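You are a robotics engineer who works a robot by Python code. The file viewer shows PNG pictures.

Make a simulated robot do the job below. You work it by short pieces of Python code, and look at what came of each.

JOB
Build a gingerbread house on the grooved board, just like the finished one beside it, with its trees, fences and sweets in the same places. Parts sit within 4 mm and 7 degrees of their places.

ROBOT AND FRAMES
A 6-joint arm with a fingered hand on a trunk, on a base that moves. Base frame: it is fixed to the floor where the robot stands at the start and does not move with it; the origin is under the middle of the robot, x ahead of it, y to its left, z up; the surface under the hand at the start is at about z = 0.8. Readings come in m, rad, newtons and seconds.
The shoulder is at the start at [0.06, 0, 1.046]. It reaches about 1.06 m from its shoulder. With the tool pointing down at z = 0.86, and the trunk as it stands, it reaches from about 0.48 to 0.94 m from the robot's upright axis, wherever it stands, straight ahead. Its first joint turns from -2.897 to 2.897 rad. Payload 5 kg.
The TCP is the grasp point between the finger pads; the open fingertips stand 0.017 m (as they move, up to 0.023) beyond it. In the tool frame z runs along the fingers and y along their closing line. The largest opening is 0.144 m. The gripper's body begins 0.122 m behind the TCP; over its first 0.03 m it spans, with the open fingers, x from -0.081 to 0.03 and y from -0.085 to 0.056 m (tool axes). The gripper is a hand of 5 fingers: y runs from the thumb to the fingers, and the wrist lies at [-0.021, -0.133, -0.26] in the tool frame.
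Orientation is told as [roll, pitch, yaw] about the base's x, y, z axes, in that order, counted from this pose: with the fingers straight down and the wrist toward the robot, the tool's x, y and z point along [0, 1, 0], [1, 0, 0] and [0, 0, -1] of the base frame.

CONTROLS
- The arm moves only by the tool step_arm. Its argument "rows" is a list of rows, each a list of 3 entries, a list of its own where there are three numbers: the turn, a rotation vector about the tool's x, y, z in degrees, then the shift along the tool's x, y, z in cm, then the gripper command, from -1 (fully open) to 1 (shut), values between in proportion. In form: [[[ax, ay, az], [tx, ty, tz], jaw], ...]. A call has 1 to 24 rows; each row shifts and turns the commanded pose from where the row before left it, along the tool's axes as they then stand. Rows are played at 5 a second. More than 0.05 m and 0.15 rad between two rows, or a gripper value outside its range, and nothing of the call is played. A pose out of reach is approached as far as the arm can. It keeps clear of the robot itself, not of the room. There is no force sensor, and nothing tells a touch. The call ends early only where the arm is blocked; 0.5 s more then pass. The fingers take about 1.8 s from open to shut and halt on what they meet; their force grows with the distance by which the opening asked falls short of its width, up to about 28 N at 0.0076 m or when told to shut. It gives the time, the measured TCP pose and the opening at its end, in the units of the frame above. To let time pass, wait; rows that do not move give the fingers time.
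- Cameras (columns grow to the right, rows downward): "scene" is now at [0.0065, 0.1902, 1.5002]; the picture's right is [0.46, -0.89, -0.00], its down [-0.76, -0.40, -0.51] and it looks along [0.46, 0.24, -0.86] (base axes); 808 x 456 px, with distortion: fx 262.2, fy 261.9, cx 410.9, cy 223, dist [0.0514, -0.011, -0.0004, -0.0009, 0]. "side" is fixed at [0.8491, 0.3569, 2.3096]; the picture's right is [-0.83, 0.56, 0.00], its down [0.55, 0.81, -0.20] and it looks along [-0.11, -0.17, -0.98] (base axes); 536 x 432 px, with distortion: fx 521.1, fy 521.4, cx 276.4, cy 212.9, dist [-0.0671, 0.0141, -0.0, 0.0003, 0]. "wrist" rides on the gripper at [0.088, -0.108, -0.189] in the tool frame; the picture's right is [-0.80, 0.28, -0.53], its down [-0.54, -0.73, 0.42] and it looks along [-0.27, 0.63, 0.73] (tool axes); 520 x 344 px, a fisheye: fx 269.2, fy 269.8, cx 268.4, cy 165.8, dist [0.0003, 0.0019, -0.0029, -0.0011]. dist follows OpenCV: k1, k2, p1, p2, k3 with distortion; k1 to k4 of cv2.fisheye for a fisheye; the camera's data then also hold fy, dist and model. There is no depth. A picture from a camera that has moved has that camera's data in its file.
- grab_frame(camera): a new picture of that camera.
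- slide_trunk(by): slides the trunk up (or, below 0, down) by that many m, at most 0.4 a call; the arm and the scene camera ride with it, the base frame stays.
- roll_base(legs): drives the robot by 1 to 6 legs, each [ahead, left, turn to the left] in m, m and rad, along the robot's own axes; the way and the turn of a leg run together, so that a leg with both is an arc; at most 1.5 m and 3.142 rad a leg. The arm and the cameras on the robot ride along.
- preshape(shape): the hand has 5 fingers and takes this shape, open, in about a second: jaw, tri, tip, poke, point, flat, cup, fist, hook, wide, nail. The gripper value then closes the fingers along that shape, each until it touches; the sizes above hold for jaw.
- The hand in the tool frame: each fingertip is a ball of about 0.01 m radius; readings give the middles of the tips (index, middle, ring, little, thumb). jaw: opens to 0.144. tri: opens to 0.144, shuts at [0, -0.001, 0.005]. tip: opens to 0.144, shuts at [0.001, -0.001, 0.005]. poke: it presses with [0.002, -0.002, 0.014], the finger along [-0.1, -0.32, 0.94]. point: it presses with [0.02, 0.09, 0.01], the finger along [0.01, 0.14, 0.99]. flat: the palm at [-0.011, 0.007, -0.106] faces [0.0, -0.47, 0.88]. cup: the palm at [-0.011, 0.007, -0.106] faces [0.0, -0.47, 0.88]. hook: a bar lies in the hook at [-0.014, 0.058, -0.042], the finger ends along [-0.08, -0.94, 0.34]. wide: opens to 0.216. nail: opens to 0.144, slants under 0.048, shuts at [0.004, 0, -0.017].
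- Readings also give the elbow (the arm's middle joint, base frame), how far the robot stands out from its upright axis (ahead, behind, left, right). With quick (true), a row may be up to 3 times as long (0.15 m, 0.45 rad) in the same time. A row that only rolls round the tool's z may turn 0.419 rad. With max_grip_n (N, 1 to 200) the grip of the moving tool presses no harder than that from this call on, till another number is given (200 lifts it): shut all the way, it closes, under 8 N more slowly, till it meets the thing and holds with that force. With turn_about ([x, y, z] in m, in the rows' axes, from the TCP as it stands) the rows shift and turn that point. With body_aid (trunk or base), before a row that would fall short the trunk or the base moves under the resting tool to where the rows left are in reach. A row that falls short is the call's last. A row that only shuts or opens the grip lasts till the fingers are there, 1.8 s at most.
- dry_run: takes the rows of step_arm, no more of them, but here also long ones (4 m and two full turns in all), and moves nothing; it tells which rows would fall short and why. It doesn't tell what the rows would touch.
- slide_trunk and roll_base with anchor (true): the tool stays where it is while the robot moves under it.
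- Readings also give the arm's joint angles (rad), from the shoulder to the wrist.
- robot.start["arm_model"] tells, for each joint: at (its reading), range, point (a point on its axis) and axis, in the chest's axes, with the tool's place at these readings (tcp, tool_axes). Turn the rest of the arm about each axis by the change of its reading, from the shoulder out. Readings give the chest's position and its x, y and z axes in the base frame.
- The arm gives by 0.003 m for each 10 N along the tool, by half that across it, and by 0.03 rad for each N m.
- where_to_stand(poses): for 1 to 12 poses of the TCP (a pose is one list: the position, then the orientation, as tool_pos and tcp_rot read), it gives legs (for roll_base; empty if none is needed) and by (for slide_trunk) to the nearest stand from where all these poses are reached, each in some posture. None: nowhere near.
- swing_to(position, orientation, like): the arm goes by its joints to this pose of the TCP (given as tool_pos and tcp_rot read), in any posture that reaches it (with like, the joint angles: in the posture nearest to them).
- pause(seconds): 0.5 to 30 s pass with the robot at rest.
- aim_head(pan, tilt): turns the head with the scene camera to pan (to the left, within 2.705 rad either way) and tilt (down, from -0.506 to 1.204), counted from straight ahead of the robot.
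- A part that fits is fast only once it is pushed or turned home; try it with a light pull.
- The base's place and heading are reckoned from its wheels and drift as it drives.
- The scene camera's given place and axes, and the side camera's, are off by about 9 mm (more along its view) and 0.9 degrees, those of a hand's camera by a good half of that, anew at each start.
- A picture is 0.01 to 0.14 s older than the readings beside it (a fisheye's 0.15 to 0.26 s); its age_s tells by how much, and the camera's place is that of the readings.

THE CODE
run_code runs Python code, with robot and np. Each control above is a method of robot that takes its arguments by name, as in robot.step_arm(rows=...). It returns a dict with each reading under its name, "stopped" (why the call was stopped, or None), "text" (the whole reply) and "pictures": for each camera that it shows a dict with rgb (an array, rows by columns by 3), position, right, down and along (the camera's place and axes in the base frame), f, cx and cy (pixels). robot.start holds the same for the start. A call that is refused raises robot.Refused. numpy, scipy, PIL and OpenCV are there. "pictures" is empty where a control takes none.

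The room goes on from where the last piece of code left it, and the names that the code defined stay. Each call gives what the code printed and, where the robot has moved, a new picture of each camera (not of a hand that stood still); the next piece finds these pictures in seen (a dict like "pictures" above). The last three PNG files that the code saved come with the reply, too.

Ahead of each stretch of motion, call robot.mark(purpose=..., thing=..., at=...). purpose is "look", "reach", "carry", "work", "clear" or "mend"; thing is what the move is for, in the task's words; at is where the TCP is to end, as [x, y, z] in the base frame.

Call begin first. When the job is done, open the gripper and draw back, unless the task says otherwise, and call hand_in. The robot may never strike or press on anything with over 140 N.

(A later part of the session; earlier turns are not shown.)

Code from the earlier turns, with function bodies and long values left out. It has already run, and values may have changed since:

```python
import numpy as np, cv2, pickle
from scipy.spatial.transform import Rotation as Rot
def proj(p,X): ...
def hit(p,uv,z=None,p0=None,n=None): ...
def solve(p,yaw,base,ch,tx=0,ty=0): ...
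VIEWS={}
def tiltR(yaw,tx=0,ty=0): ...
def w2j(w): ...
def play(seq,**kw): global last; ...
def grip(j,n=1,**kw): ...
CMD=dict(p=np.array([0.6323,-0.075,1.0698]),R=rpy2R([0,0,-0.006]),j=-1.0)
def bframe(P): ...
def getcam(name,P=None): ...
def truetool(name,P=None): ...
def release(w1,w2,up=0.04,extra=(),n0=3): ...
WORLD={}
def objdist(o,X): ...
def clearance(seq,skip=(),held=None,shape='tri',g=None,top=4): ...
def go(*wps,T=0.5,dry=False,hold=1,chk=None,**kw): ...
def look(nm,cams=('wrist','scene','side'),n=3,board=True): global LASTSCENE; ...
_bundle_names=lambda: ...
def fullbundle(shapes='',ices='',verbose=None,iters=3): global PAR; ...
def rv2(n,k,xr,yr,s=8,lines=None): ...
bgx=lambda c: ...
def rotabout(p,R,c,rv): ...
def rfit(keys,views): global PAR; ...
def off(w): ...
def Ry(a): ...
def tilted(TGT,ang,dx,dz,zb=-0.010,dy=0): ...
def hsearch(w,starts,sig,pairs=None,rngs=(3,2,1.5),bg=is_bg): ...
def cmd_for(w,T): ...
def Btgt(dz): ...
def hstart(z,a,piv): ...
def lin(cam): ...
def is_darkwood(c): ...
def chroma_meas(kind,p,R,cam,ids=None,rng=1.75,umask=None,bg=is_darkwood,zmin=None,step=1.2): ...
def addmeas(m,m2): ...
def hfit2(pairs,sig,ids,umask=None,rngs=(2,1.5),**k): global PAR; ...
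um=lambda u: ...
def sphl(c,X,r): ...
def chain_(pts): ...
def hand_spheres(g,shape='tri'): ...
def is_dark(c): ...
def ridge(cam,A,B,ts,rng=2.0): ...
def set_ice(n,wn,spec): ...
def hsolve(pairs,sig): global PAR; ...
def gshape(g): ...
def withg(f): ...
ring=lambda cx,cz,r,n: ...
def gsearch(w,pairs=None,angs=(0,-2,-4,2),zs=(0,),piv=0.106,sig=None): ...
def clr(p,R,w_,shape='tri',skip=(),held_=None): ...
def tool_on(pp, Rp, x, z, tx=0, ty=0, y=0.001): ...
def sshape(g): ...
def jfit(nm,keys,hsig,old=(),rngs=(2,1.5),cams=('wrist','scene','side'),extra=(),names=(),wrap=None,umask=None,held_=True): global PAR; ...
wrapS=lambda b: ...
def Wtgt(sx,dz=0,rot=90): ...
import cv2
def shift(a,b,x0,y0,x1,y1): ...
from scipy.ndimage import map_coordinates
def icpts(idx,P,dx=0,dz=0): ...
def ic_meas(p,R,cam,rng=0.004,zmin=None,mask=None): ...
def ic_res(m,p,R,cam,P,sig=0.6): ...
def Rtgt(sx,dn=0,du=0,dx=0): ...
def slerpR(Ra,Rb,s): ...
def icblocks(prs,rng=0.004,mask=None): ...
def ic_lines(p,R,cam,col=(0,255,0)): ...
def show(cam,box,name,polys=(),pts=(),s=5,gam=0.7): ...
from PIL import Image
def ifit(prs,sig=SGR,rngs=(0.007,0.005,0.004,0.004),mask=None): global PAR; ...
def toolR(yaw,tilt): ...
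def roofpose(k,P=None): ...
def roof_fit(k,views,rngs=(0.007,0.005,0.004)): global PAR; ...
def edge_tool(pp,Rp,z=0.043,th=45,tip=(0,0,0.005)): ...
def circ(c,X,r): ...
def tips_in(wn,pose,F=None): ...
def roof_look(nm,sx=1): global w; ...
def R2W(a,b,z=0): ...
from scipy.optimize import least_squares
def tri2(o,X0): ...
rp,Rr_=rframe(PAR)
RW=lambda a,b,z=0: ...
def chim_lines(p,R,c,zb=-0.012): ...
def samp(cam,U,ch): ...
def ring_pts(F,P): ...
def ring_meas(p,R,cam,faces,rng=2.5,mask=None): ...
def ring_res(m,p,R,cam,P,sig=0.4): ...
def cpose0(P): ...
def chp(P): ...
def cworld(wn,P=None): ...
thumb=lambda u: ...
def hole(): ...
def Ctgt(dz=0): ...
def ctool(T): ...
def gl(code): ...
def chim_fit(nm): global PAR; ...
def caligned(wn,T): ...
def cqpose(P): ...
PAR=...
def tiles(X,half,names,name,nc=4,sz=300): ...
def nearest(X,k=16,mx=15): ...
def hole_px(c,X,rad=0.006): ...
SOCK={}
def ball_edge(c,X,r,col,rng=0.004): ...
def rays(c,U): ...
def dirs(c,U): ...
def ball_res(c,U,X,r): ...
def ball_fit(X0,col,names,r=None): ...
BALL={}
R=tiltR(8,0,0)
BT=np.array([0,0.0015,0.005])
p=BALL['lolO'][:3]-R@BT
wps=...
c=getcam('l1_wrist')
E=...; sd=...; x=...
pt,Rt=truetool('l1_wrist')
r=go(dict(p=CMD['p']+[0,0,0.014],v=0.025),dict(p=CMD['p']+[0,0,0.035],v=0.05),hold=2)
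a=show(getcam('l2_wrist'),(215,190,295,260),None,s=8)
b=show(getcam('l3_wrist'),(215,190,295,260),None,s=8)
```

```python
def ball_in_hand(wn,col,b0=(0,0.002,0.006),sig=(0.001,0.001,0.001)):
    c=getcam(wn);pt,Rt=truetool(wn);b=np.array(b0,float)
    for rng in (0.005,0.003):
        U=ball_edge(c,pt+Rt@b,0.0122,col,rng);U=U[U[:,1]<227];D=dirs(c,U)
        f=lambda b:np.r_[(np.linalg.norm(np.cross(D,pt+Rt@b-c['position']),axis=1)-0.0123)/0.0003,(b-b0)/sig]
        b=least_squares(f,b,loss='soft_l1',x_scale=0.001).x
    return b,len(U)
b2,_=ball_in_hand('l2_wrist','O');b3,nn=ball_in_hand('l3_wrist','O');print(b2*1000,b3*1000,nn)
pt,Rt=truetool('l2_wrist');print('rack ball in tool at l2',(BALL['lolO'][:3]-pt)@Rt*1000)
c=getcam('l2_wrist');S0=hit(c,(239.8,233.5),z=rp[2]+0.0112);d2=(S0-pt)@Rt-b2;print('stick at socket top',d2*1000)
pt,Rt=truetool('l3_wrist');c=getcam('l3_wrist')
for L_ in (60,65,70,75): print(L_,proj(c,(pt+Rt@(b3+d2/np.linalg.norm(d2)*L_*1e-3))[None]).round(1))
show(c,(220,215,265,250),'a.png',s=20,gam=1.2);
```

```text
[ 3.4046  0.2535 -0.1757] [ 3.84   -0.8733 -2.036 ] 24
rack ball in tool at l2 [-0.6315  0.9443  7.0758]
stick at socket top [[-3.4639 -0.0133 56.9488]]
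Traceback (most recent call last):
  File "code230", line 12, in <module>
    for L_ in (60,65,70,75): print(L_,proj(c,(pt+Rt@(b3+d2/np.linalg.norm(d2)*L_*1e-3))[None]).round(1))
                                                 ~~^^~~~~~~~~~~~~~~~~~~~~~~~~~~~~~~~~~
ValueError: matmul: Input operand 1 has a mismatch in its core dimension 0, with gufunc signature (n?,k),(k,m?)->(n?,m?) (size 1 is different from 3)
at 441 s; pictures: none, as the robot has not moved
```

```python
def ball_in_hand(wn,col,b0=(0,0.001,0.0068),sig=(0.002,0.002,0.0002)):
    c=getcam(wn);pt,Rt=truetool(wn);x=np.r_[b0,0.0128]
    for rng in (0.005,0.003):
        U=ball_edge(c,pt+Rt@x[:3],x[3],col,rng);U=U[U[:,1]<227];D=dirs(c,U)
        f=lambda x:np.r_[(np.linalg.norm(np.cross(D,pt+Rt@x[:3]-c['position']),axis=1)-x[3])/0.0003,(x[:3]-b0)/sig]
        x=least_squares(f,x,loss='soft_l1',x_scale=0.001).x
    return x[:3],x[3]
b2,r2=ball_in_hand('l2_wrist','O');b3,r3=ball_in_hand('l3_wrist','O');print(b2*1000,r2,b3*1000,r3)
pt,Rt=truetool('l2_wrist');S0=np.ravel(S0);d2=(S0-pt)@Rt-b2;print('stick at socket top',d2*1000)
pt,Rt=truetool('l3_wrist');c=getcam('l3_wrist')
for L_ in (60,65,70,75): print(L_,proj(c,(pt+Rt@(b3+d2/np.linalg.norm(d2)*L_*1e-3))[None]).round(1))
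show(c,(220,215,265,250),'a.png',s=20,gam=1.2)
b0_,Rb_=bframe(PAR);BW=lambda x,y,z:b0_+Rb_@np.array([x,y,z])
R=CMD['R'].copy();ph=SOCK['sR']+[0,0,0.012+0.070]-R@b3
WORLD.pop('lolO',None)
wps=[dict(p=CMD['p']+[0.015,-0.03,0.045],v=0.12),dict(p=BW(-0.12,-0.11,0.185),v=0.22),dict(p=BW(0.04,-0.085,0.19),v=0.22),dict(p=BW(0.122,0.0,0.175),v=0.16),dict(p=ph+[0,0,0.025],v=0.12),dict(p=ph,v=0.05)]
seq=go(*wps,dry=True,chk=dict(shape='tri',skip=()))
def tipclr(seq,skip=()):
    X=np.array([s[0]+s[1]@(b3+[0,0,d]) for s in seq for d in (0.03,0.05,0.07)]);return sorted([(round(float(objdist(o,X).min()*1000),1),k) for k,o in WORLD.items() if k not in skip])[:4]
print(tipclr(seq))
```

```text
[0.1929 4.1013 6.7829] 0.013104137581805172 [-0.2933  3.7788  6.7852] 0.013331371080527734
stick at socket top [-0.2521 -3.861  49.9902]
60 [[235.7 236.6]]
65 [[233.6 237.8]]
70 [[231.5 239. ]]
75 [[229.5 240.2]]
clear: [('RR', np.float64(30.6), 25.5, [12.0, 12.0, 5.0]), ('GB', np.float64(40.5), 25.5, [12.0, 12.0, 5.0]), ('lolR', np.float64(45.8), 0.0, [12.0, 12.0, 5.0]), ('SR', np.float64(46.5), 25.5, [12.0, 12.0, 5.0])]
{'n': 26, 'err': np.float64(0.0), 'sv': np.float64(0.063), 'dq': np.float64(0.23), 'q': array([ 0.29,  0.34,  0.  ,  1.73,  0.36,  0.62, -0.98])}
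[(7.0, 'sR'), (32.1, 'BR'), (34.2, 'RR'), (41.4, 'AR')]
at 441 s; pictures: a.png
```

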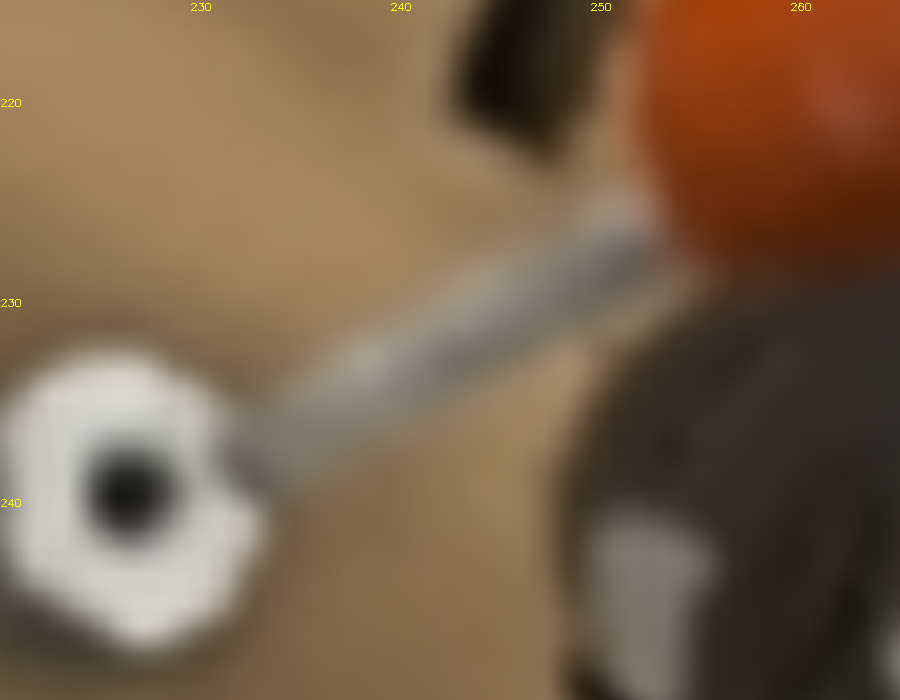

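```python
LOL=dict(b=b3.copy(),d=d2/np.linalg.norm(d2),L=0.066)
def align_to(a,b):
    v=np.cross(a,b);s=np.linalg.norm(v);return Rot.from_rotvec(v/max(s,1e-9)*np.arctan2(s,a@b)).as_matrix()
def ltool(sock,h,Rref,dxy=(0,0)):
    R=align_to(Rref@LOL['d'],np.array([0,0,-1.]))@Rref;return SOCK[sock]+[dxy[0],dxy[1],h]-R@(LOL['b']+LOL['d']*LOL['L']),R
ph,Rh=ltool('sR',0.012,CMD['R'])
wps=[dict(p=CMD['p']+[0.015,-0.03,0.045],v=0.12),dict(p=BW(-0.12,-0.11,0.185),R=Rh,v=0.22),dict(p=BW(0.04,-0.085,0.19),v=0.22),dict(p=BW(0.122,0.0,0.175),v=0.16),dict(p=ph+[0,0,0.025],v=0.12),dict(p=ph,v=0.05)]
r=go(*wps,hold=2,chk=dict(shape='tri',skip=(),min=0.01));print(r['fingertips'])
look('l4',board=True)
def lshow(nm,sock,name='a.png'):
    pt,Rt=truetool(nm+'_wrist');B_=pt+Rt@LOL['b'];T_=B_+Rt@LOL['d']*LOL['L'];ims=[];t=np.linspace(0,2*np.pi,30);ring=np.c_[np.cos(t),np.sin(t),0*t]
    for cam,h in (('wrist',22),('scene',14)):
        c=getcam(nm+'_'+cam);u=np.round(proj(c,((T_+SOCK[sock])/2+[0,0,0.008])[None])[0]);box=(u[0]-h,u[1]-h,u[0]+h,u[1]+h)
        pl=[(proj(c,np.array([B_,T_])),(0,255,0)),(proj(c,T_+0.0025*ring),(0,255,0)),(proj(c,SOCK[sock]+0.003*ring),(255,0,255)),(proj(c,SOCK[sock]+0.008*ring),(255,0,255)),(circ(c,B_,0.012),(0,255,0))]
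        ims.append(np.vstack([cv2.resize(show(c,box,None,p_,s=264/h,gam=1.2),(528,528)) for p_ in ((),pl)]))
    Image.fromarray(np.hstack(ims)).save(name)
    print('tip-socket (board axes)',((T_-SOCK[sock])@Rb_*1000).round(1),'lean',np.degrees(((B_-T_)@Rb_)[:2]/LOL['L']).round(1))
print(ball_in_hand('l4_wrist','O'));lshow('l4','sR')
```

```text
clear: [('RR', np.float64(28.3), 26.0, [12.0, 12.0, 5.0]), ('GB', np.float64(38.7), 26.0, [12.0, 12.0, 5.0]), ('SR', np.float64(45.6), 26.0, [12.0, 12.0, 5.0]), ('lolR', np.float64(45.8), 0.0, [12.0, 12.0, 5.0])]
t 448.3 pos [ 0.8387 -0.0167  0.9144] rpy [ 0.23 -4.58  8.02] w 0.0172 | meas-cmd mm [ 0.1 -0.2 -0.8] deg [-0.04 -0.17  0.03] stop None chest z 1.0191
[[0.0122, 0.0195, 0.0064], [-0.0117, 0.0185, 0.0048], [-0.0352, -0.0054, -0.093], [-0.052, -0.0078, -0.0998], [-0.0002, -0.0203, 0.0037]]
board [761.8  94.2] 7.82 sd [array([0.17]), array([0.23]), array([1.2])] {'l4_wrist': (204, np.float64(0.08)), 'l4_scene': (115, np.float64(0.15)), 'l4_side': (148, np.float64(0.06))}
true-cmd [ 0.8 -0.9 -1. ] [-0.06 -0.09  0.12]
(array([-0.0003,  0.0046,  0.0068]), np.float64(0.013140527279912955))
tip-socket (board axes) [ 1.1  0.8 11. ] lean [-0.1 -0.1]
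at 448 s; pictures: scene, wrist, side, a.png
```

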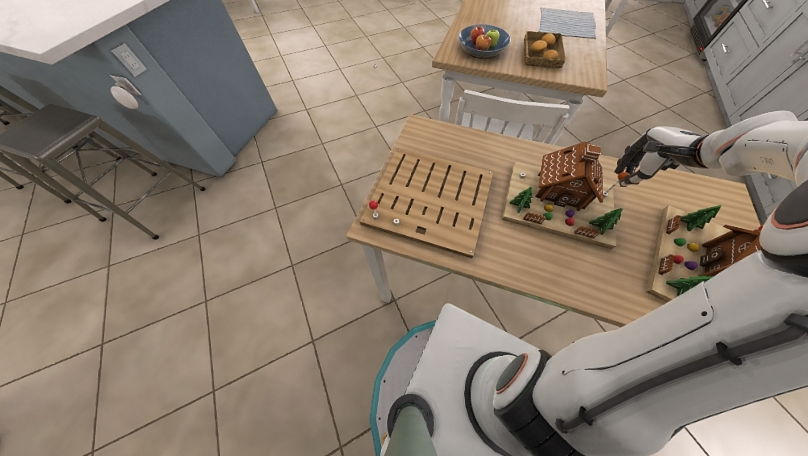

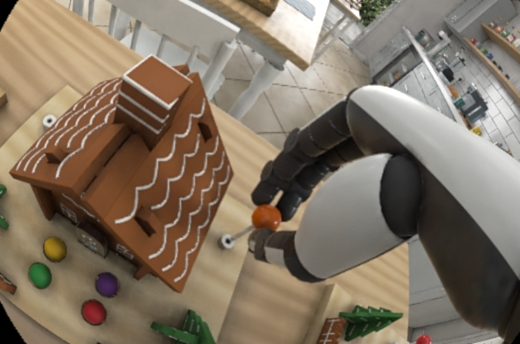

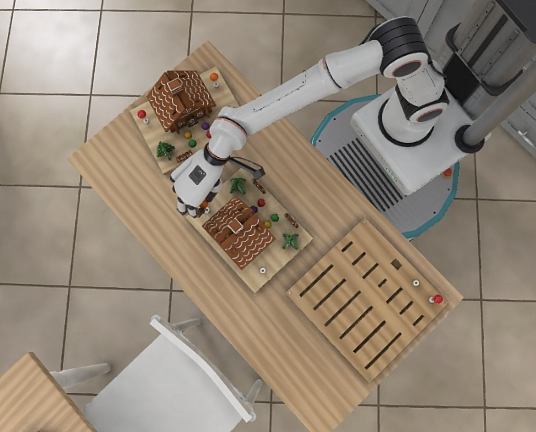

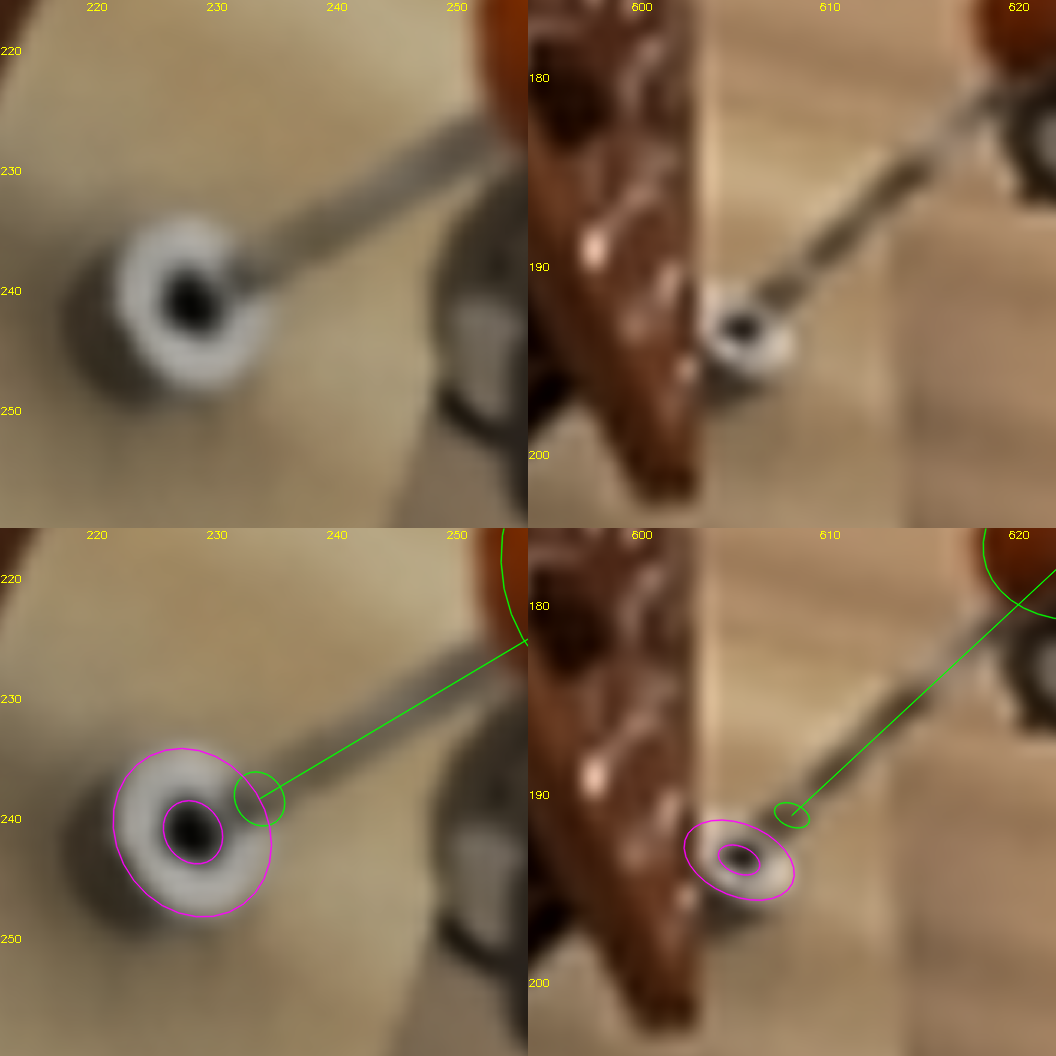

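```python
def stick_line(c,B_,T_,ss=(0.42,0.85)):
    im=np.asarray(c['rgb']).astype(float);S_=(im[...,0]-im[...,2])/(im[...,0]+im[...,2]+1);out=[]
    ub,ut=proj(c,np.array([B_,T_]));t=(ut-ub)/np.linalg.norm(ut-ub);nn=np.array([-t[1],t[0]]);ds=np.linspace(-5,5,41)
    for s in np.linspace(*ss,12):
        u=proj(c,(B_+(T_-B_)*s)[None])[0];Q=u+ds[:,None]*nn;v=map_coordinates(S_,[Q[:,1],Q[:,0]],order=1)
        k=8+np.argmin(v[8:-8]);hi=min(v[:k].max(),v[k:].max())
        if hi-v[k]<0.04: continue
        th=(hi+v[k])/2;a=k;b=k
        while v[a]<th: a-=1
        while v[b]<th: b+=1
        da=ds[a]+(v[a]-th)/(v[a]-v[a+1])*0.25;db=ds[b]-(v[b]-th)/(v[b]-v[b-1])*0.25;out.append((*(u+nn*(da+db)/2),db-da,(da+db)/2,s))
    return np.array(out)
for nm in ('l2','l3','l4'):
    pt,Rt=truetool(nm+'_wrist');B_=pt+Rt@LOL['b'];T_=B_+Rt@LOL['d']*LOL['L'];o=stick_line(getcam(nm+'_wrist'),B_,T_,(0.36,0.55) if nm=='l2' else (0.36,0.85));print(nm,'off',o[:,3].round(1),'w',o[:,2].mean().round(1),np.polyfit(o[:,4],o[:,3],1).round(2))
for nm in ('l3','l4'):
    c=getcam(nm+'_wrist');g=np.asarray(c['rgb']).astype(int)[233:245,225:239,2];print(nm);print('    ',np.arange(225,239));
    for i,row in enumerate(g): print(233+i,' '.join('%3d'%x for x in row))
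```

```text
l2 off [1.3 0.5 0.4 0.4 0.3 0.2 0.3 0.3 0.5 0.7 0.9] w 5.6 [-0.38  0.71]
l3 off [0.6 0.4 0.5 0.7 0.9 1.  0.9 0.9 1.  1.1 1.1] w 5.1 [ 1.63 -0.19]
l4 off [-0.1  0.2  0.4  0.1  0.3] w 4.5 [ 1.57 -0.8 ]
l3
     [225 226 227 228 229 230 231 232 233 234 235 236 237 238]
233 192 191 175 138 115  97  89  93  99 109 124 139 150 156
234 212 212 204 186 167 131 102  97 108 124 135 142 144 144
235 212 211 205 195 190 162 130 114 116 126 132 133 134 132
236 191 186 187 189 192 166 135 121 121 125 125 125 123 121
237 143 132 144 166 184 156 122 114 118 122 122 118 113 108
238  85  69  87 127 169 158 123 104 109 114 114 109 104  98
239  51  37  57 105 159 174 150 115 102 102 101  99  96  94
240  61  47  74 124 172 194 186 157 109  91  91  91  90  91
241 115  94 119 160 190 202 195 168 111  87  87  88  88  90
242 172 160 172 191 201 201 185 149 102  86  86  87  89  91
243 204 202 205 207 207 198 170 118  89  84  86  88  92  93
244 206 209 209 210 205 190 151  97  83  84  88  90  93  92
l4
     [225 226 227 228 229 230 231 232 233 234 235 236 237 238]
233 124 127 128 126 123 119 116 115 114 115 114 110 102  96
234 139 149 155 154 141 129 120 117 115 111 103  97  91  88
235 157 166 171 169 160 146 130 117 112 105  96  91  87  83
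236 166 170 173 174 167 151 130 112 108 102  95  89  85  81
237 163 158 153 159 158 139 114 102 102  99  94  92  91  91
238 149 125 107 119 136 120  95  88  93  91  92  98 107 112
239 129  81  53  68 100 105  92  80  87  92 100 110 118 121
240 115  52  21  33  66  92 102 100 113 118 117 119 122 123
241 105  44  12  16  45  87 121 136 144 138 129 125 124 124
242 122  71  33  25  53 100 143 159 158 145 131 126 126 127
243 151 123  95  76  91 127 159 163 156 143 131 127 128 131
244 169 168 156 139 139 156 167 162 151 138 131 131 130 132
at 448 s; pictures: none, as the robot has not moved
```

```python
def set_tip(wn,uv,L=0.070):
    c=getcam(wn);pt,Rt=truetool(wn);D=dirs(c,[np.array(uv,float)])[0];B_=pt+Rt@LOL['b'];v=c['position']-B_
    s=-(v@D)+np.sqrt((v@D)**2-v@v+L*L);T_=c['position']+s*D;LOL['d']=Rt.T@(T_-B_)/L;LOL['L']=L;print('tip in tool',((T_-pt)@Rt*1000).round(1))
def sock_fix(nm,sock):
    c=getcam(nm+'_wrist');q=hole_px(c,SOCK[sock],rad=0.0048);print('hole px',None if q is None else q[0].round(2),'model',proj(c,SOCK[sock][None])[0].round(2))
LOL['b']=ball_in_hand('l4_wrist','O')[0];set_tip('l4_wrist',(232.0,238.1));sock_fix('l4','sR');lshow('l4','sR','b.png')
def laligned(wn,sock,h,dxy=(0,0),rot=1.0):
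    p,R=truetool(wn);cm=VIEWS[wn]['cmd'];Rn=slerpR(R,align_to(R@LOL['d'],np.array([0,0,-1.]))@R,rot)
    pt=SOCK[sock]+Rb_@[dxy[0],dxy[1],h]-Rn@(LOL['b']+LOL['d']*LOL['L']);return pt-(p-cm['p']),Rn@R.T@cm['R']
p1,R1=laligned('l4_wrist','sR',0.003,rot=0);print((p1-CMD['p'])*1000)
r=go(dict(p=p1,R=R1,v=0.015),hold=2);print(r['fingertips'])
look('l5',board=True);print(ball_in_hand('l5_wrist','O'));lshow('l5','sR')
```

```text
tip in tool [-0.8 -0.3 76.6]
hole px [227.83 240.73] model [227.59 240.85]
tip-socket (board axes) [1.2 2.1 7.1] lean [-0.2 -0.5]
[-2.2315  0.918  -4.0963]
t 449.8 pos [ 0.837  -0.0163  0.9114] rpy [ 0.23 -4.58  8.02] w 0.0172 | meas-cmd mm [ 0.7 -0.7  0.3] deg [-0.04 -0.17  0.03] stop None chest z 1.0191
[[0.0122, 0.0195, 0.0064], [-0.0117, 0.0185, 0.0048], [-0.0352, -0.0054, -0.093], [-0.052, -0.0078, -0.0998], [-0.0002, -0.0203, 0.0037]]
board [761.7  94.2] 7.84 sd [array([0.17]), array([0.23]), array([1.21])] {'l5_wrist': (199, np.float64(0.09)), 'l5_scene': (111, np.float64(0.12)), 'l5_side': (145, np.float64(0.06))}
true-cmd [ 0.6 -0.3 -0.6] [-0.04 -0.09  0.13]
(array([-0.0003,  0.0045,  0.0068]), np.float64(0.013152069020737966))
tip-socket (board axes) [-0.6 -0.1  3.4] lean [-0.2 -0.5]
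at 450 s; pictures: scene, wrist, side, b.png, a.png
```

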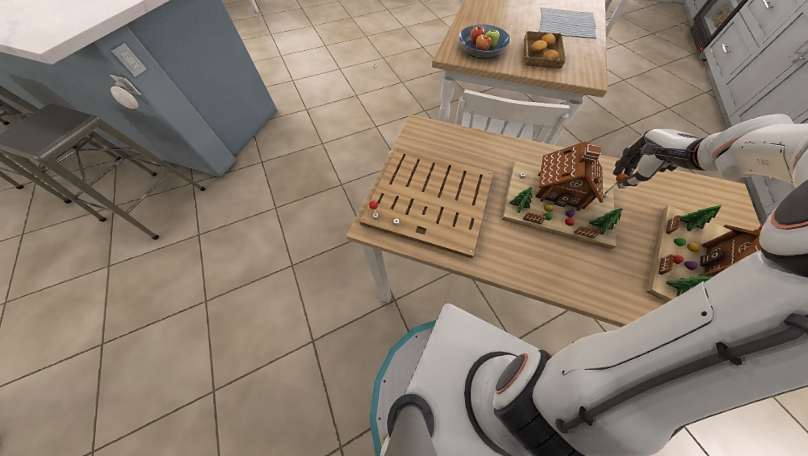

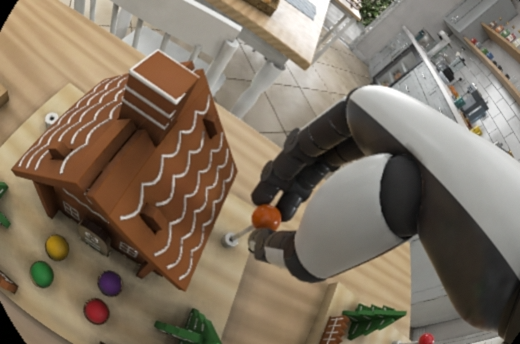

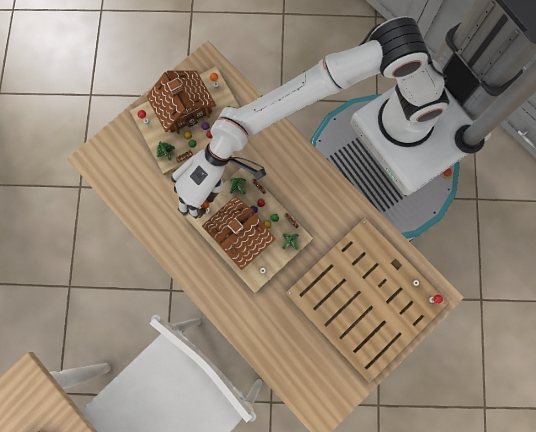

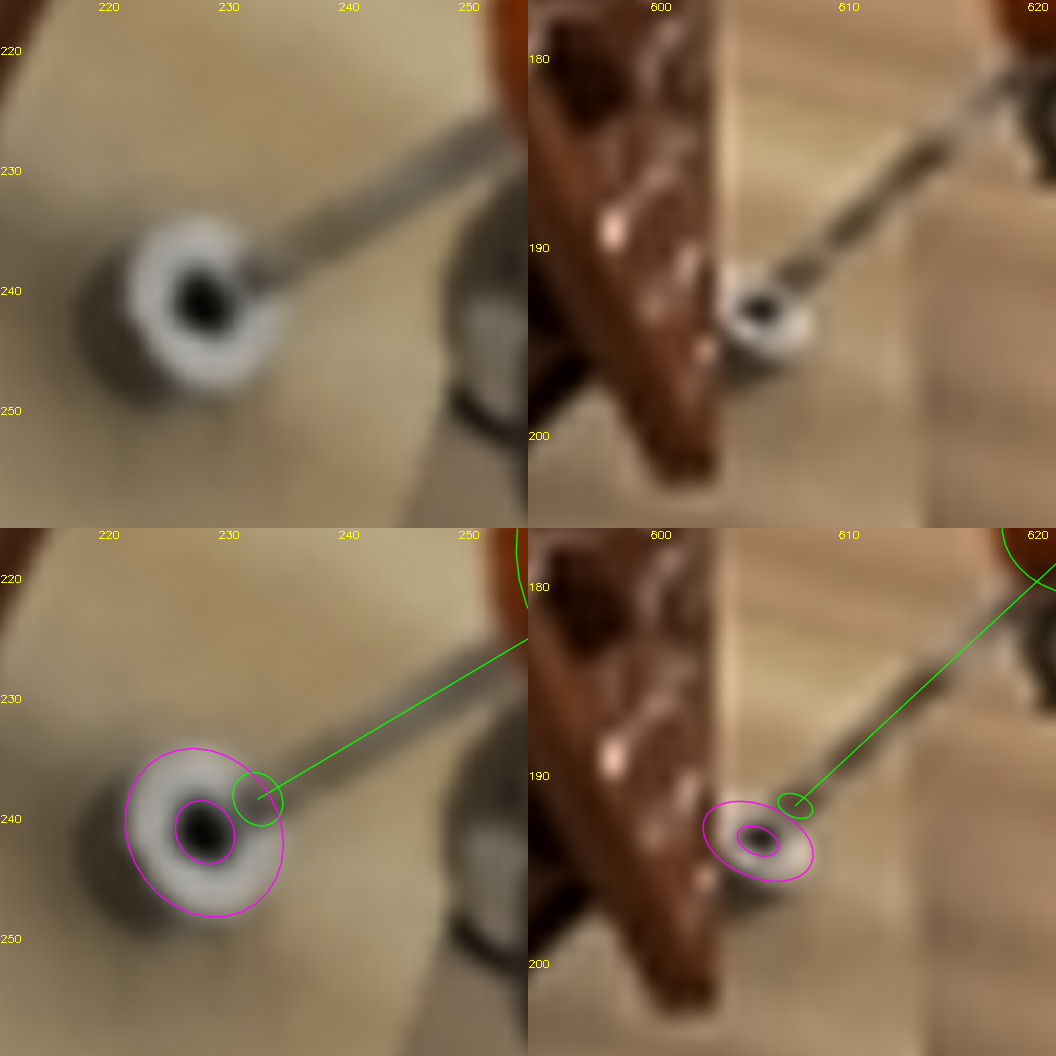

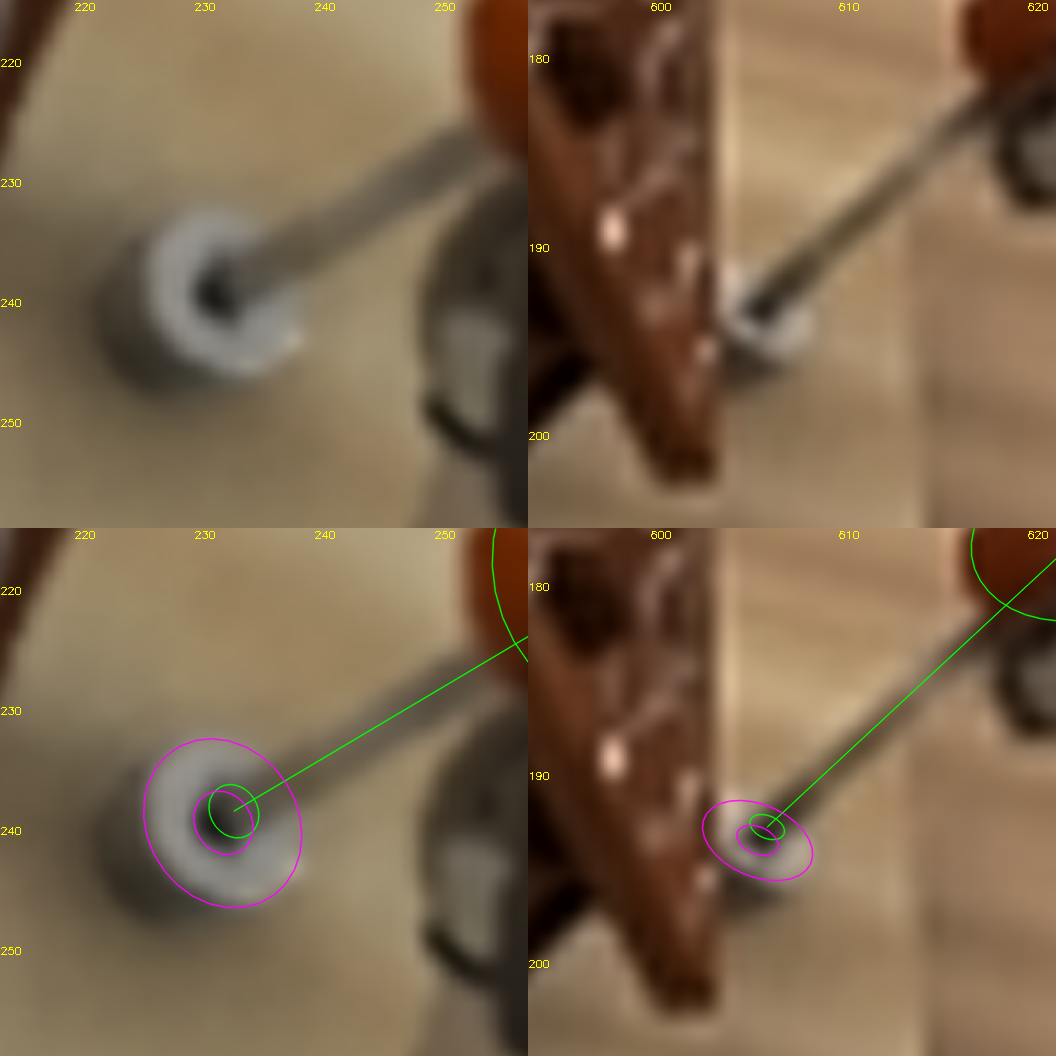

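```python
r=go(dict(p=CMD['p']+Rb_@[0.0003,0.0002,-0.008],v=0.012),hold=2);print(r['fingertips'])
look('l6',board=True);print(ball_in_hand('l6_wrist','O'));lshow('l6','sR')
```

```text
t 451.7 pos [ 0.8379 -0.0153  0.9019] rpy [ 0.23 -4.47  8.02] w 0.0161 | meas-cmd mm [ 1.3  0.6 -1.2] deg [-0.05 -0.06  0.03] stop None chest z 1.0191
[[0.0131, 0.0196, 0.0064], [-0.0117, 0.0185, 0.0048], [-0.0352, -0.0054, -0.093], [-0.052, -0.0078, -0.0998], [0.0007, -0.0189, 0.0049]]
board [761.8  94.3] 7.83 sd [array([0.17]), array([0.23]), array([1.21])] {'l6_wrist': (195, np.float64(0.07)), 'l6_scene': (107, np.float64(0.13)), 'l6_side': (149, np.float64(0.08))}
true-cmd [ 0.9 -0.5 -0.7] [-0.05 -0.01  0.15]
(array([-0.0005,  0.0045,  0.0068]), np.float64(0.013102179141682732))
tip-socket (board axes) [-0.1  0.2 -4.7] lean [-0.2 -0.4]
at 452 s; pictures: scene, wrist, side, a.png
```

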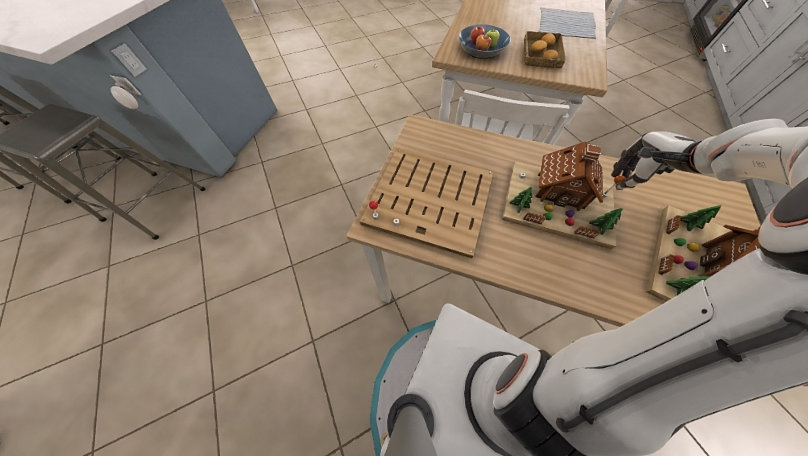

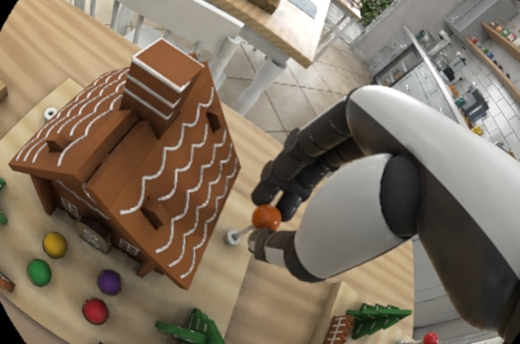

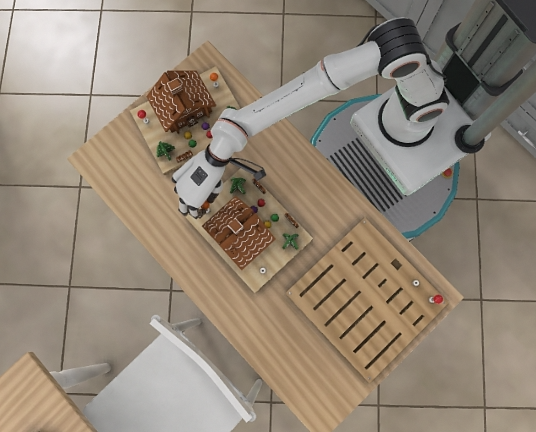

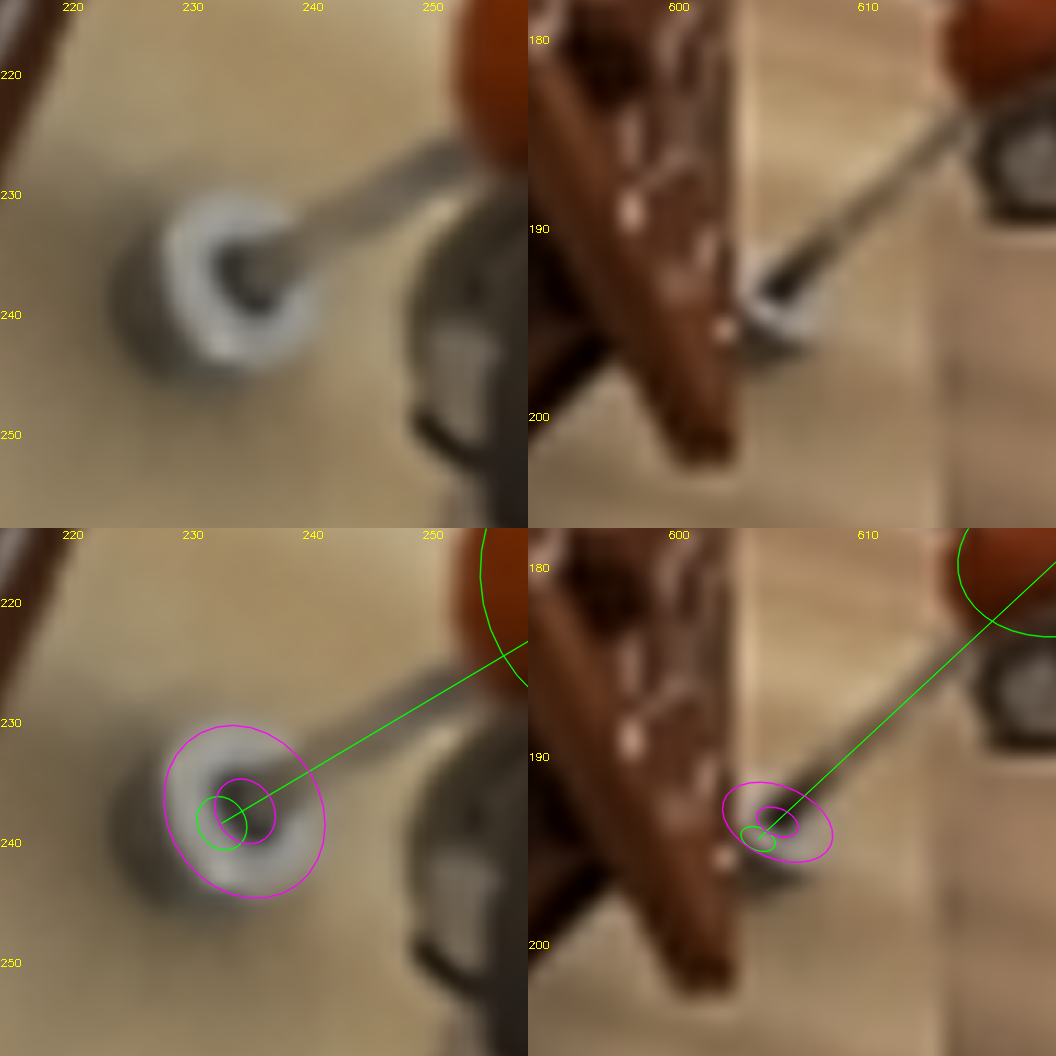

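```python
r=go(dict(p=CMD['p']+[0,0,-0.0143],v=0.02),hold=1,chk=dict(shape='tri',skip=('sR',),min=0.004));print(r['fingertips'])
robot.mark(purpose='clear',thing='orange lollipop',at=(CMD['p']+[0,0,0.07]).tolist())
seq=release(0.018,0.036,up=0.07,n0=3);print(clearance(seq,shape='tri'))
r=play(seq)
look('l7',board=True)
x,E,sd=ball_fit(SOCK['sR']+[0,0,0.05],'O',['l7_wrist','l7_scene','l7_side'],r=0.0124);print('ball on board',((x[:3]-b0_)@Rb_*1000).round(1),E,sd)
c=getcam('l7_wrist');show(c,(190,200,290,280),'a.png',[(circ(c,x[:3],0.012),(0,255,0))],s=8);
```

```text
clear: [('RR', np.float64(13.8), 6.5, [12.0, 12.0, 5.0]), ('GB', np.float64(29.8), 6.5, [12.0, 16.0, -1.0]), ('SR', np.float64(42.2), 6.5, [12.0, 23.0, -12.0]), ('GF', np.float64(46.0), 7.0, [0.0, -30.0, -18.0])]
t 453.4 pos [ 0.8371 -0.0147  0.8911] rpy [ 0.23 -4.58  8.02] w 0.0154 | meas-cmd mm [0.5 1.2 2.3] deg [-0.04 -0.17  0.03] stop None chest z 1.0191
[[0.0137, 0.019, 0.0066], [-0.0117, 0.0185, 0.0048], [-0.0352, -0.0054, -0.093], [-0.052, -0.0078, -0.0998], [0.0007, -0.0182, 0.0047]]
{'n': 9, 'err': np.float64(0.0), 'sv': np.float64(0.054), 'dq': np.float64(0.07), 'q': array([ 0.31,  0.25,  0.  ,  1.77,  0.46,  0.62, -1.06])}
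clear: [('RR', np.float64(13.9), 0.0, [12.0, 15.0, 5.0]), ('GB', np.float64(27.8), 2.5, [12.0, 27.0, 5.0]), ('sR', np.float64(39.6), 0.0, [0.0, -17.0, 5.0]), ('GF', np.float64(41.7), 2.5, [0.0, -39.0, -12.0])]
0.01386742492647196
t 456.6 pos [ 0.8354 -0.0136  0.9578] rpy [ 0.23 -4.58  8.02] w 0.0359 | meas-cmd mm [-1.2  2.3 -1. ] deg [-0.04 -0.17  0.03] stop None chest z 1.019
board [761.8  94.1] 7.86 sd [array([0.17]), array([0.22]), array([1.2])] {'l7_wrist': (206, np.float64(0.09)), 'l7_scene': (109, np.float64(0.13)), 'l7_side': (151, np.float64(0.06))}
true-cmd [-0.2  1.6 -1.9] [-0.14 -0.13  0.05]
ball on board [119.4  64.8  60.4] {'l7_wrist': 35, 'l7_scene': 33, 'l7_side': 31} 0.1468511134901211
at 457 s; pictures: scene, wrist, side, a.png
```

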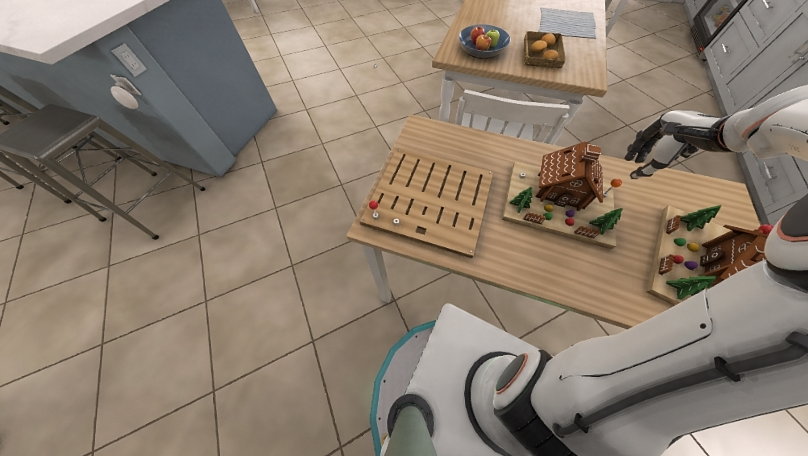

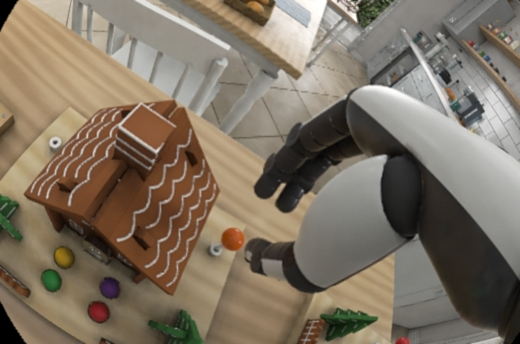

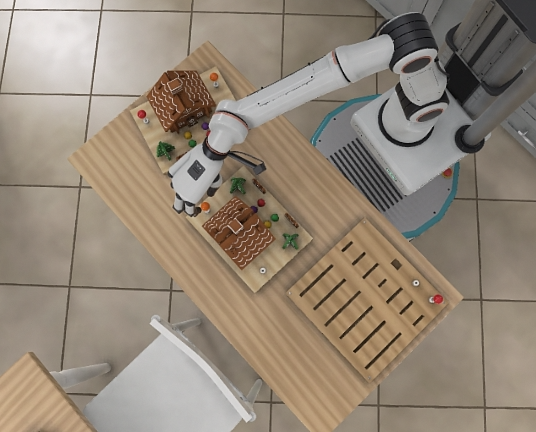

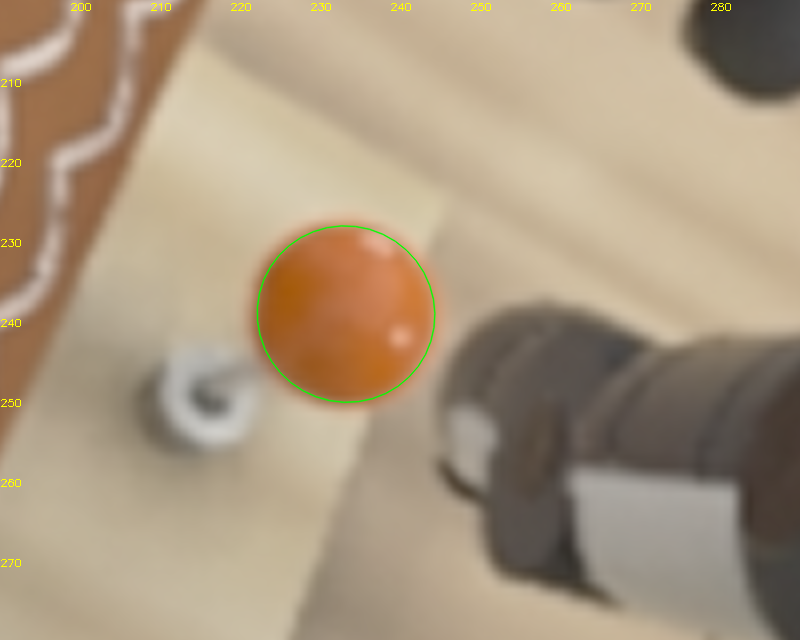

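```python
WORLD['lolO']=('sph',x[:3].copy(),0.0125)
BT=np.array([-0.0003,0.0038,0.0055])
for yaw in (8,18):
 for ty in (-12,-8,0,8):
    R=tiltR(yaw,0,ty);p2=SOCK['sL']+[0,0,0.0495]-R@BT;q2,e2,sv2=solve(p2,yaw,(0.141,0.1),1.02,0,ty)
    print(yaw,ty,(R[:,2]@Rb_).round(2),clr(p2,R,0.036,'tri',('sL',)),q2.round(2),round(sv2,3))
```

```text
8 -12 [ 0.21  0.   -0.98] (np.float64(13.8), 'RL', [-13, 27, 5]) [-0.28  0.27  0.    1.92 -0.81  0.47  0.52] 0.054
8 -8 [ 0.14  0.   -0.99] (np.float64(13.6), 'RL', [-13, 27, 5]) [-0.25  0.26  0.    1.93 -0.63  0.42  0.39] 0.049
8 0 [ 0.  0. -1.] (np.float64(7.8), 'GB', [-67, 25, -65]) [-0.17  0.25  0.    1.94 -0.15  0.35 -0.  ] 0.043
8 8 [-0.14 -0.   -0.99] (np.float64(-5.7), 'GB', [-67, 25, -65]) [-0.09  0.26  0.    1.94  0.36  0.37 -0.48] 0.044
18 -12 [ 0.2   0.04 -0.98] (np.float64(18.0), 'RL', [-13, 27, 5]) [-0.24  0.25  0.    1.94 -0.5   0.35  0.11] 0.042
18 -8 [ 0.14  0.02 -0.99] (np.float64(17.8), 'RL', [-13, 27, 5]) [-0.2   0.25  0.    1.94 -0.23  0.34 -0.13] 0.042
18 0 [ 0.  0. -1.] (np.float64(11.4), 'GB', [-67, 25, -65]) [-0.12  0.27  0.    1.92  0.25  0.39 -0.59] 0.047
18 8 [-0.14 -0.02 -0.99] (np.float64(-0.9), 'GB', [-67, 25, -65]) [-0.05  0.3   0.    1.9   0.56  0.5  -0.9 ] 0.057
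at 457 s; pictures: none, as the robot has not moved
```

```python
R=tiltR(14,2,-8);p=BALL['lolR'][:3]-R@BT
robot.mark(purpose='reach',thing='red lollipop',at=p.tolist())
wps=[dict(p=BW(0.105,-0.01,0.185),v=0.15),dict(p=BW(0.0,-0.085,0.195),R=tiltR(9,0,0),v=0.22),dict(p=np.array([0.58,0.36,0.995]),R=tiltR(12,4,-4),v=0.22),dict(p=p+[0.012,-0.015,0.065],R=R,v=0.2,j=w2j(0.038)),dict(p=p+[0,0,0.03],R=R,v=0.1,j=w2j(0.038))]
seq=go(*wps,dry=True,chk=dict(shape='tri',skip=()))
r=go(*wps,hold=2,chk=dict(shape='tri',skip=(),min=0.012));print(r['fingertips'])
look('n1',board=True)
c=getcam('n1_wrist');x,E,sd=ball_fit(BALL['lolR'][:3],'R',['n1_wrist','n1_side','l1_wrist','l3_wrist','t0_wrist','h1_wrist','t2_wrist','d1_wrist'],r=0.0123);print((x-BALL['lolR'])*1000,E,sd)
pt,Rt=truetool('n1_wrist');print('ball in tool',(x[:3]-pt)@Rt*1000,'tool - wanted',(pt-(x[:3]-Rt@BT))*1000)
show(c,(190,170,310,290),'a.png',[(circ(c,x[:3],0.012),(0,255,0))],s=7);
```

```text
clear: [('lolR', np.float64(17.4), 22.5, [12.0, 28.0, 5.0]), ('RR', np.float64(40.3), 6.0, [12.0, 27.0, 5.0]), ('RL', np.float64(43.6), 6.0, [12.0, 27.0, 5.0]), ('chimP', np.float64(48.1), 5.0, [12.0, 33.0, -6.0])]
{'n': 23, 'err': np.float64(0.0), 'sv': np.float64(0.068), 'dq': np.float64(0.21), 'q': array([-1.28,  0.17,  0.  ,  1.94, -1.05,  1.1 ,  1.12])}
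clear: [('lolR', np.float64(17.4), 22.5, [12.0, 28.0, 5.0]), ('RR', np.float64(40.3), 6.0, [12.0, 27.0, 5.0]), ('RL', np.float64(43.6), 6.0, [12.0, 27.0, 5.0]), ('chimP', np.float64(48.1), 5.0, [12.0, 33.0, -6.0])]
t 462.9 pos [0.4594 0.5642 0.9163] rpy [-7.96  2.06 13.69] w 0.0366 | meas-cmd mm [-1.  -1.9  0.5] deg [ 0.02  0.09 -0.03] stop None chest z 1.0199
[[0.0134, 0.0274, 0.0068], [-0.012, 0.0298, 0.0057], [-0.034, -0.0102, -0.0794], [-0.0516, -0.0113, -0.088], [-0.0019, -0.0308, 0.0036]]
board [761.8  94.1] 7.89 sd [array([0.17]), array([0.19]), array([1.52])] {'n1_wrist': (42, np.float64(0.13)), 'n1_scene': (0, np.float64(nan)), 'n1_side': (192, np.float64(0.06))}
true-cmd [-0.6 -1.5 -0.2] [-0.01  0.07  0.05]
[-0.0637 -0.0808  0.0624  0.237 ] {'n1_wrist': 32, 'l1_wrist': 32, 'l3_wrist': 33, 't0_wrist': 36, 'h1_wrist': 36, 't2_wrist': 36, 'd1_wrist': 35} 0.3770999321488551
ball in tool [ 5.089   5.7576 34.6706] tool - wanted [-0.5679 -1.4534 29.6878]
at 463 s; pictures: scene, wrist, side, a.png
```

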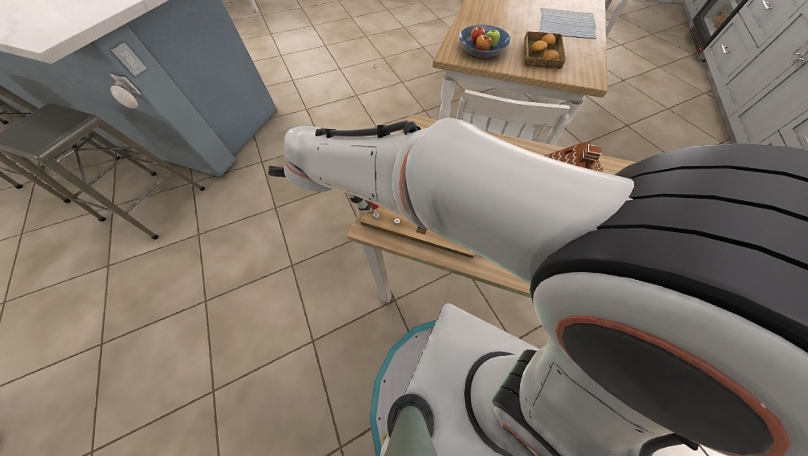

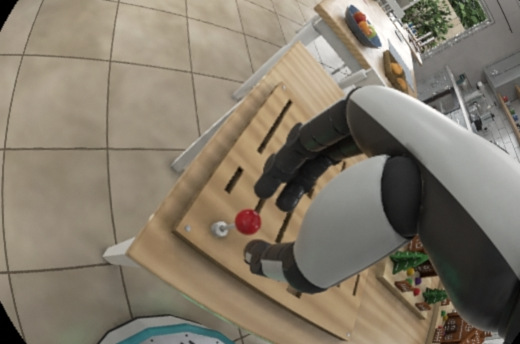

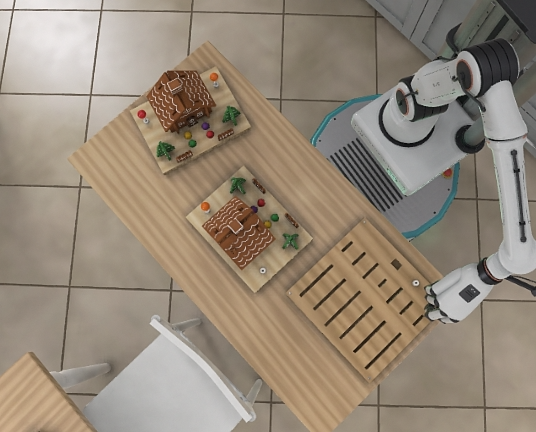

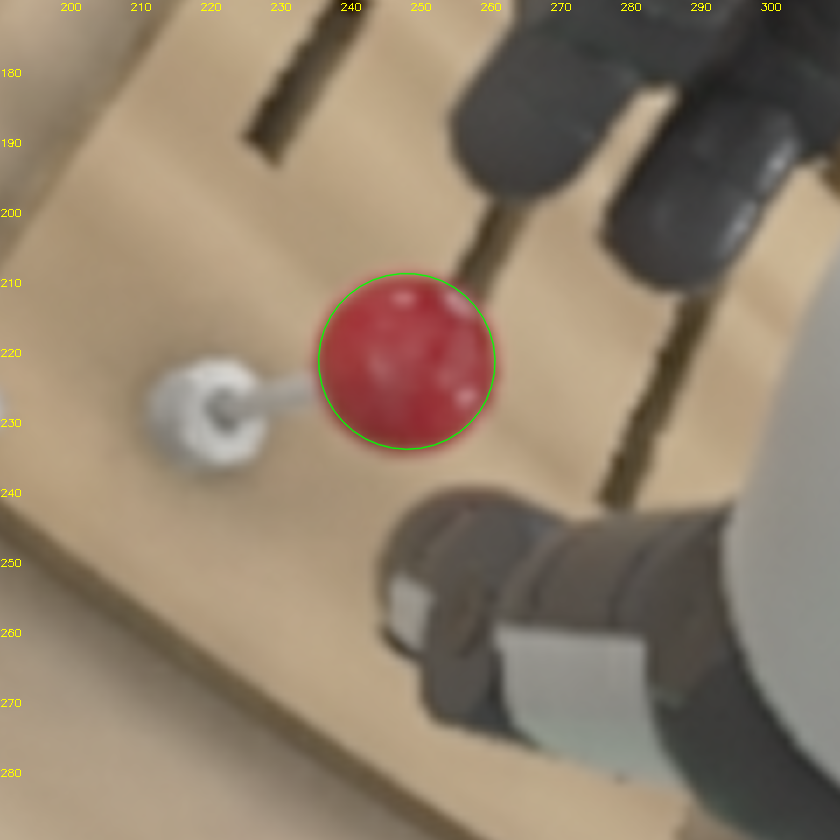

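```python
r=go(dict(p=CMD['p']+[0.0003,0.0008,-0.0305],v=0.06),hold=1)
r=grip(1.0,n=2,max_grip_n=8);print(r['fingertips'])
look('n2',board=False)
robot.mark(purpose='carry',thing='red lollipop',at=(SOCK['sL']+[0,0,0.055]).tolist())
r=go(dict(p=CMD['p']+[0,0,0.02],v=0.025),dict(p=CMD['p']+[0,0,0.04],v=0.05),hold=2);print(r['fingertips'])
look('n3',board=False)
pt,Rt=truetool('n2_wrist');bb=(BALL['lolR'][:3]-pt)@Rt;print('rack ball in tool',bb*1000)
b2,r2=ball_in_hand('n2_wrist','R',b0=(0,0.003,bb[2]));b3,r3=ball_in_hand('n3_wrist','R',b0=(0,0.003,bb[2]));print(b2*1000,r2,b3*1000,r3)
a=show(getcam('n2_wrist'),(210,190,290,260),None,s=8);b=show(getcam('n3_wrist'),(210,190,290,260),None,s=8);Image.fromarray(np.hstack([a,b])).save('a.png')
```

```text
t 464.7 pos [0.4592 0.5651 0.8847] rpy [-7.96  2.06 13.69] w 0.0366 | meas-cmd mm [-1.5 -1.8 -0.6] deg [ 0.02  0.09 -0.03] stop None chest z 1.0198
t 466.6 pos [0.4593 0.5651 0.8844] rpy [-7.96  2.06 13.69] w 0.0164 | meas-cmd mm [-1.4 -1.8 -0.9] deg [ 0.02  0.09 -0.03] stop None chest z 1.0198
[[0.013, 0.0137, 0.0059], [-0.0124, 0.018, 0.0069], [-0.0346, -0.0103, -0.0895], [-0.0512, -0.0092, -0.0964], [-0.0003, -0.0213, 0.0044]]
true-cmd [-0.1 -1.3 -0.9] [-0.04  0.07  0.  ]
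t 469.0 pos [0.4592 0.5666 0.9238] rpy [-7.96  2.06 13.69] w 0.0165 | meas-cmd mm [-1.5 -0.3 -1.5] deg [ 0.02  0.09 -0.03] stop None chest z 1.0199
[[0.013, 0.0137, 0.0059], [-0.0138, 0.0185, 0.0043], [-0.0356, -0.006, -0.0929], [-0.052, -0.0079, -0.0997], [-0.0007, -0.0221, 0.004]]
true-cmd [-1.5 -0.4 -1.9] [0.01 0.03 0.  ]
rack ball in tool [0.0671 3.6865 4.029 ]
[-1.4435  1.4076  4.0256] 0.012301523901327672 [-2.0549  1.3788  4.0237] 0.012587449066421556
at 469 s; pictures: scene, wrist, side, a.png
```

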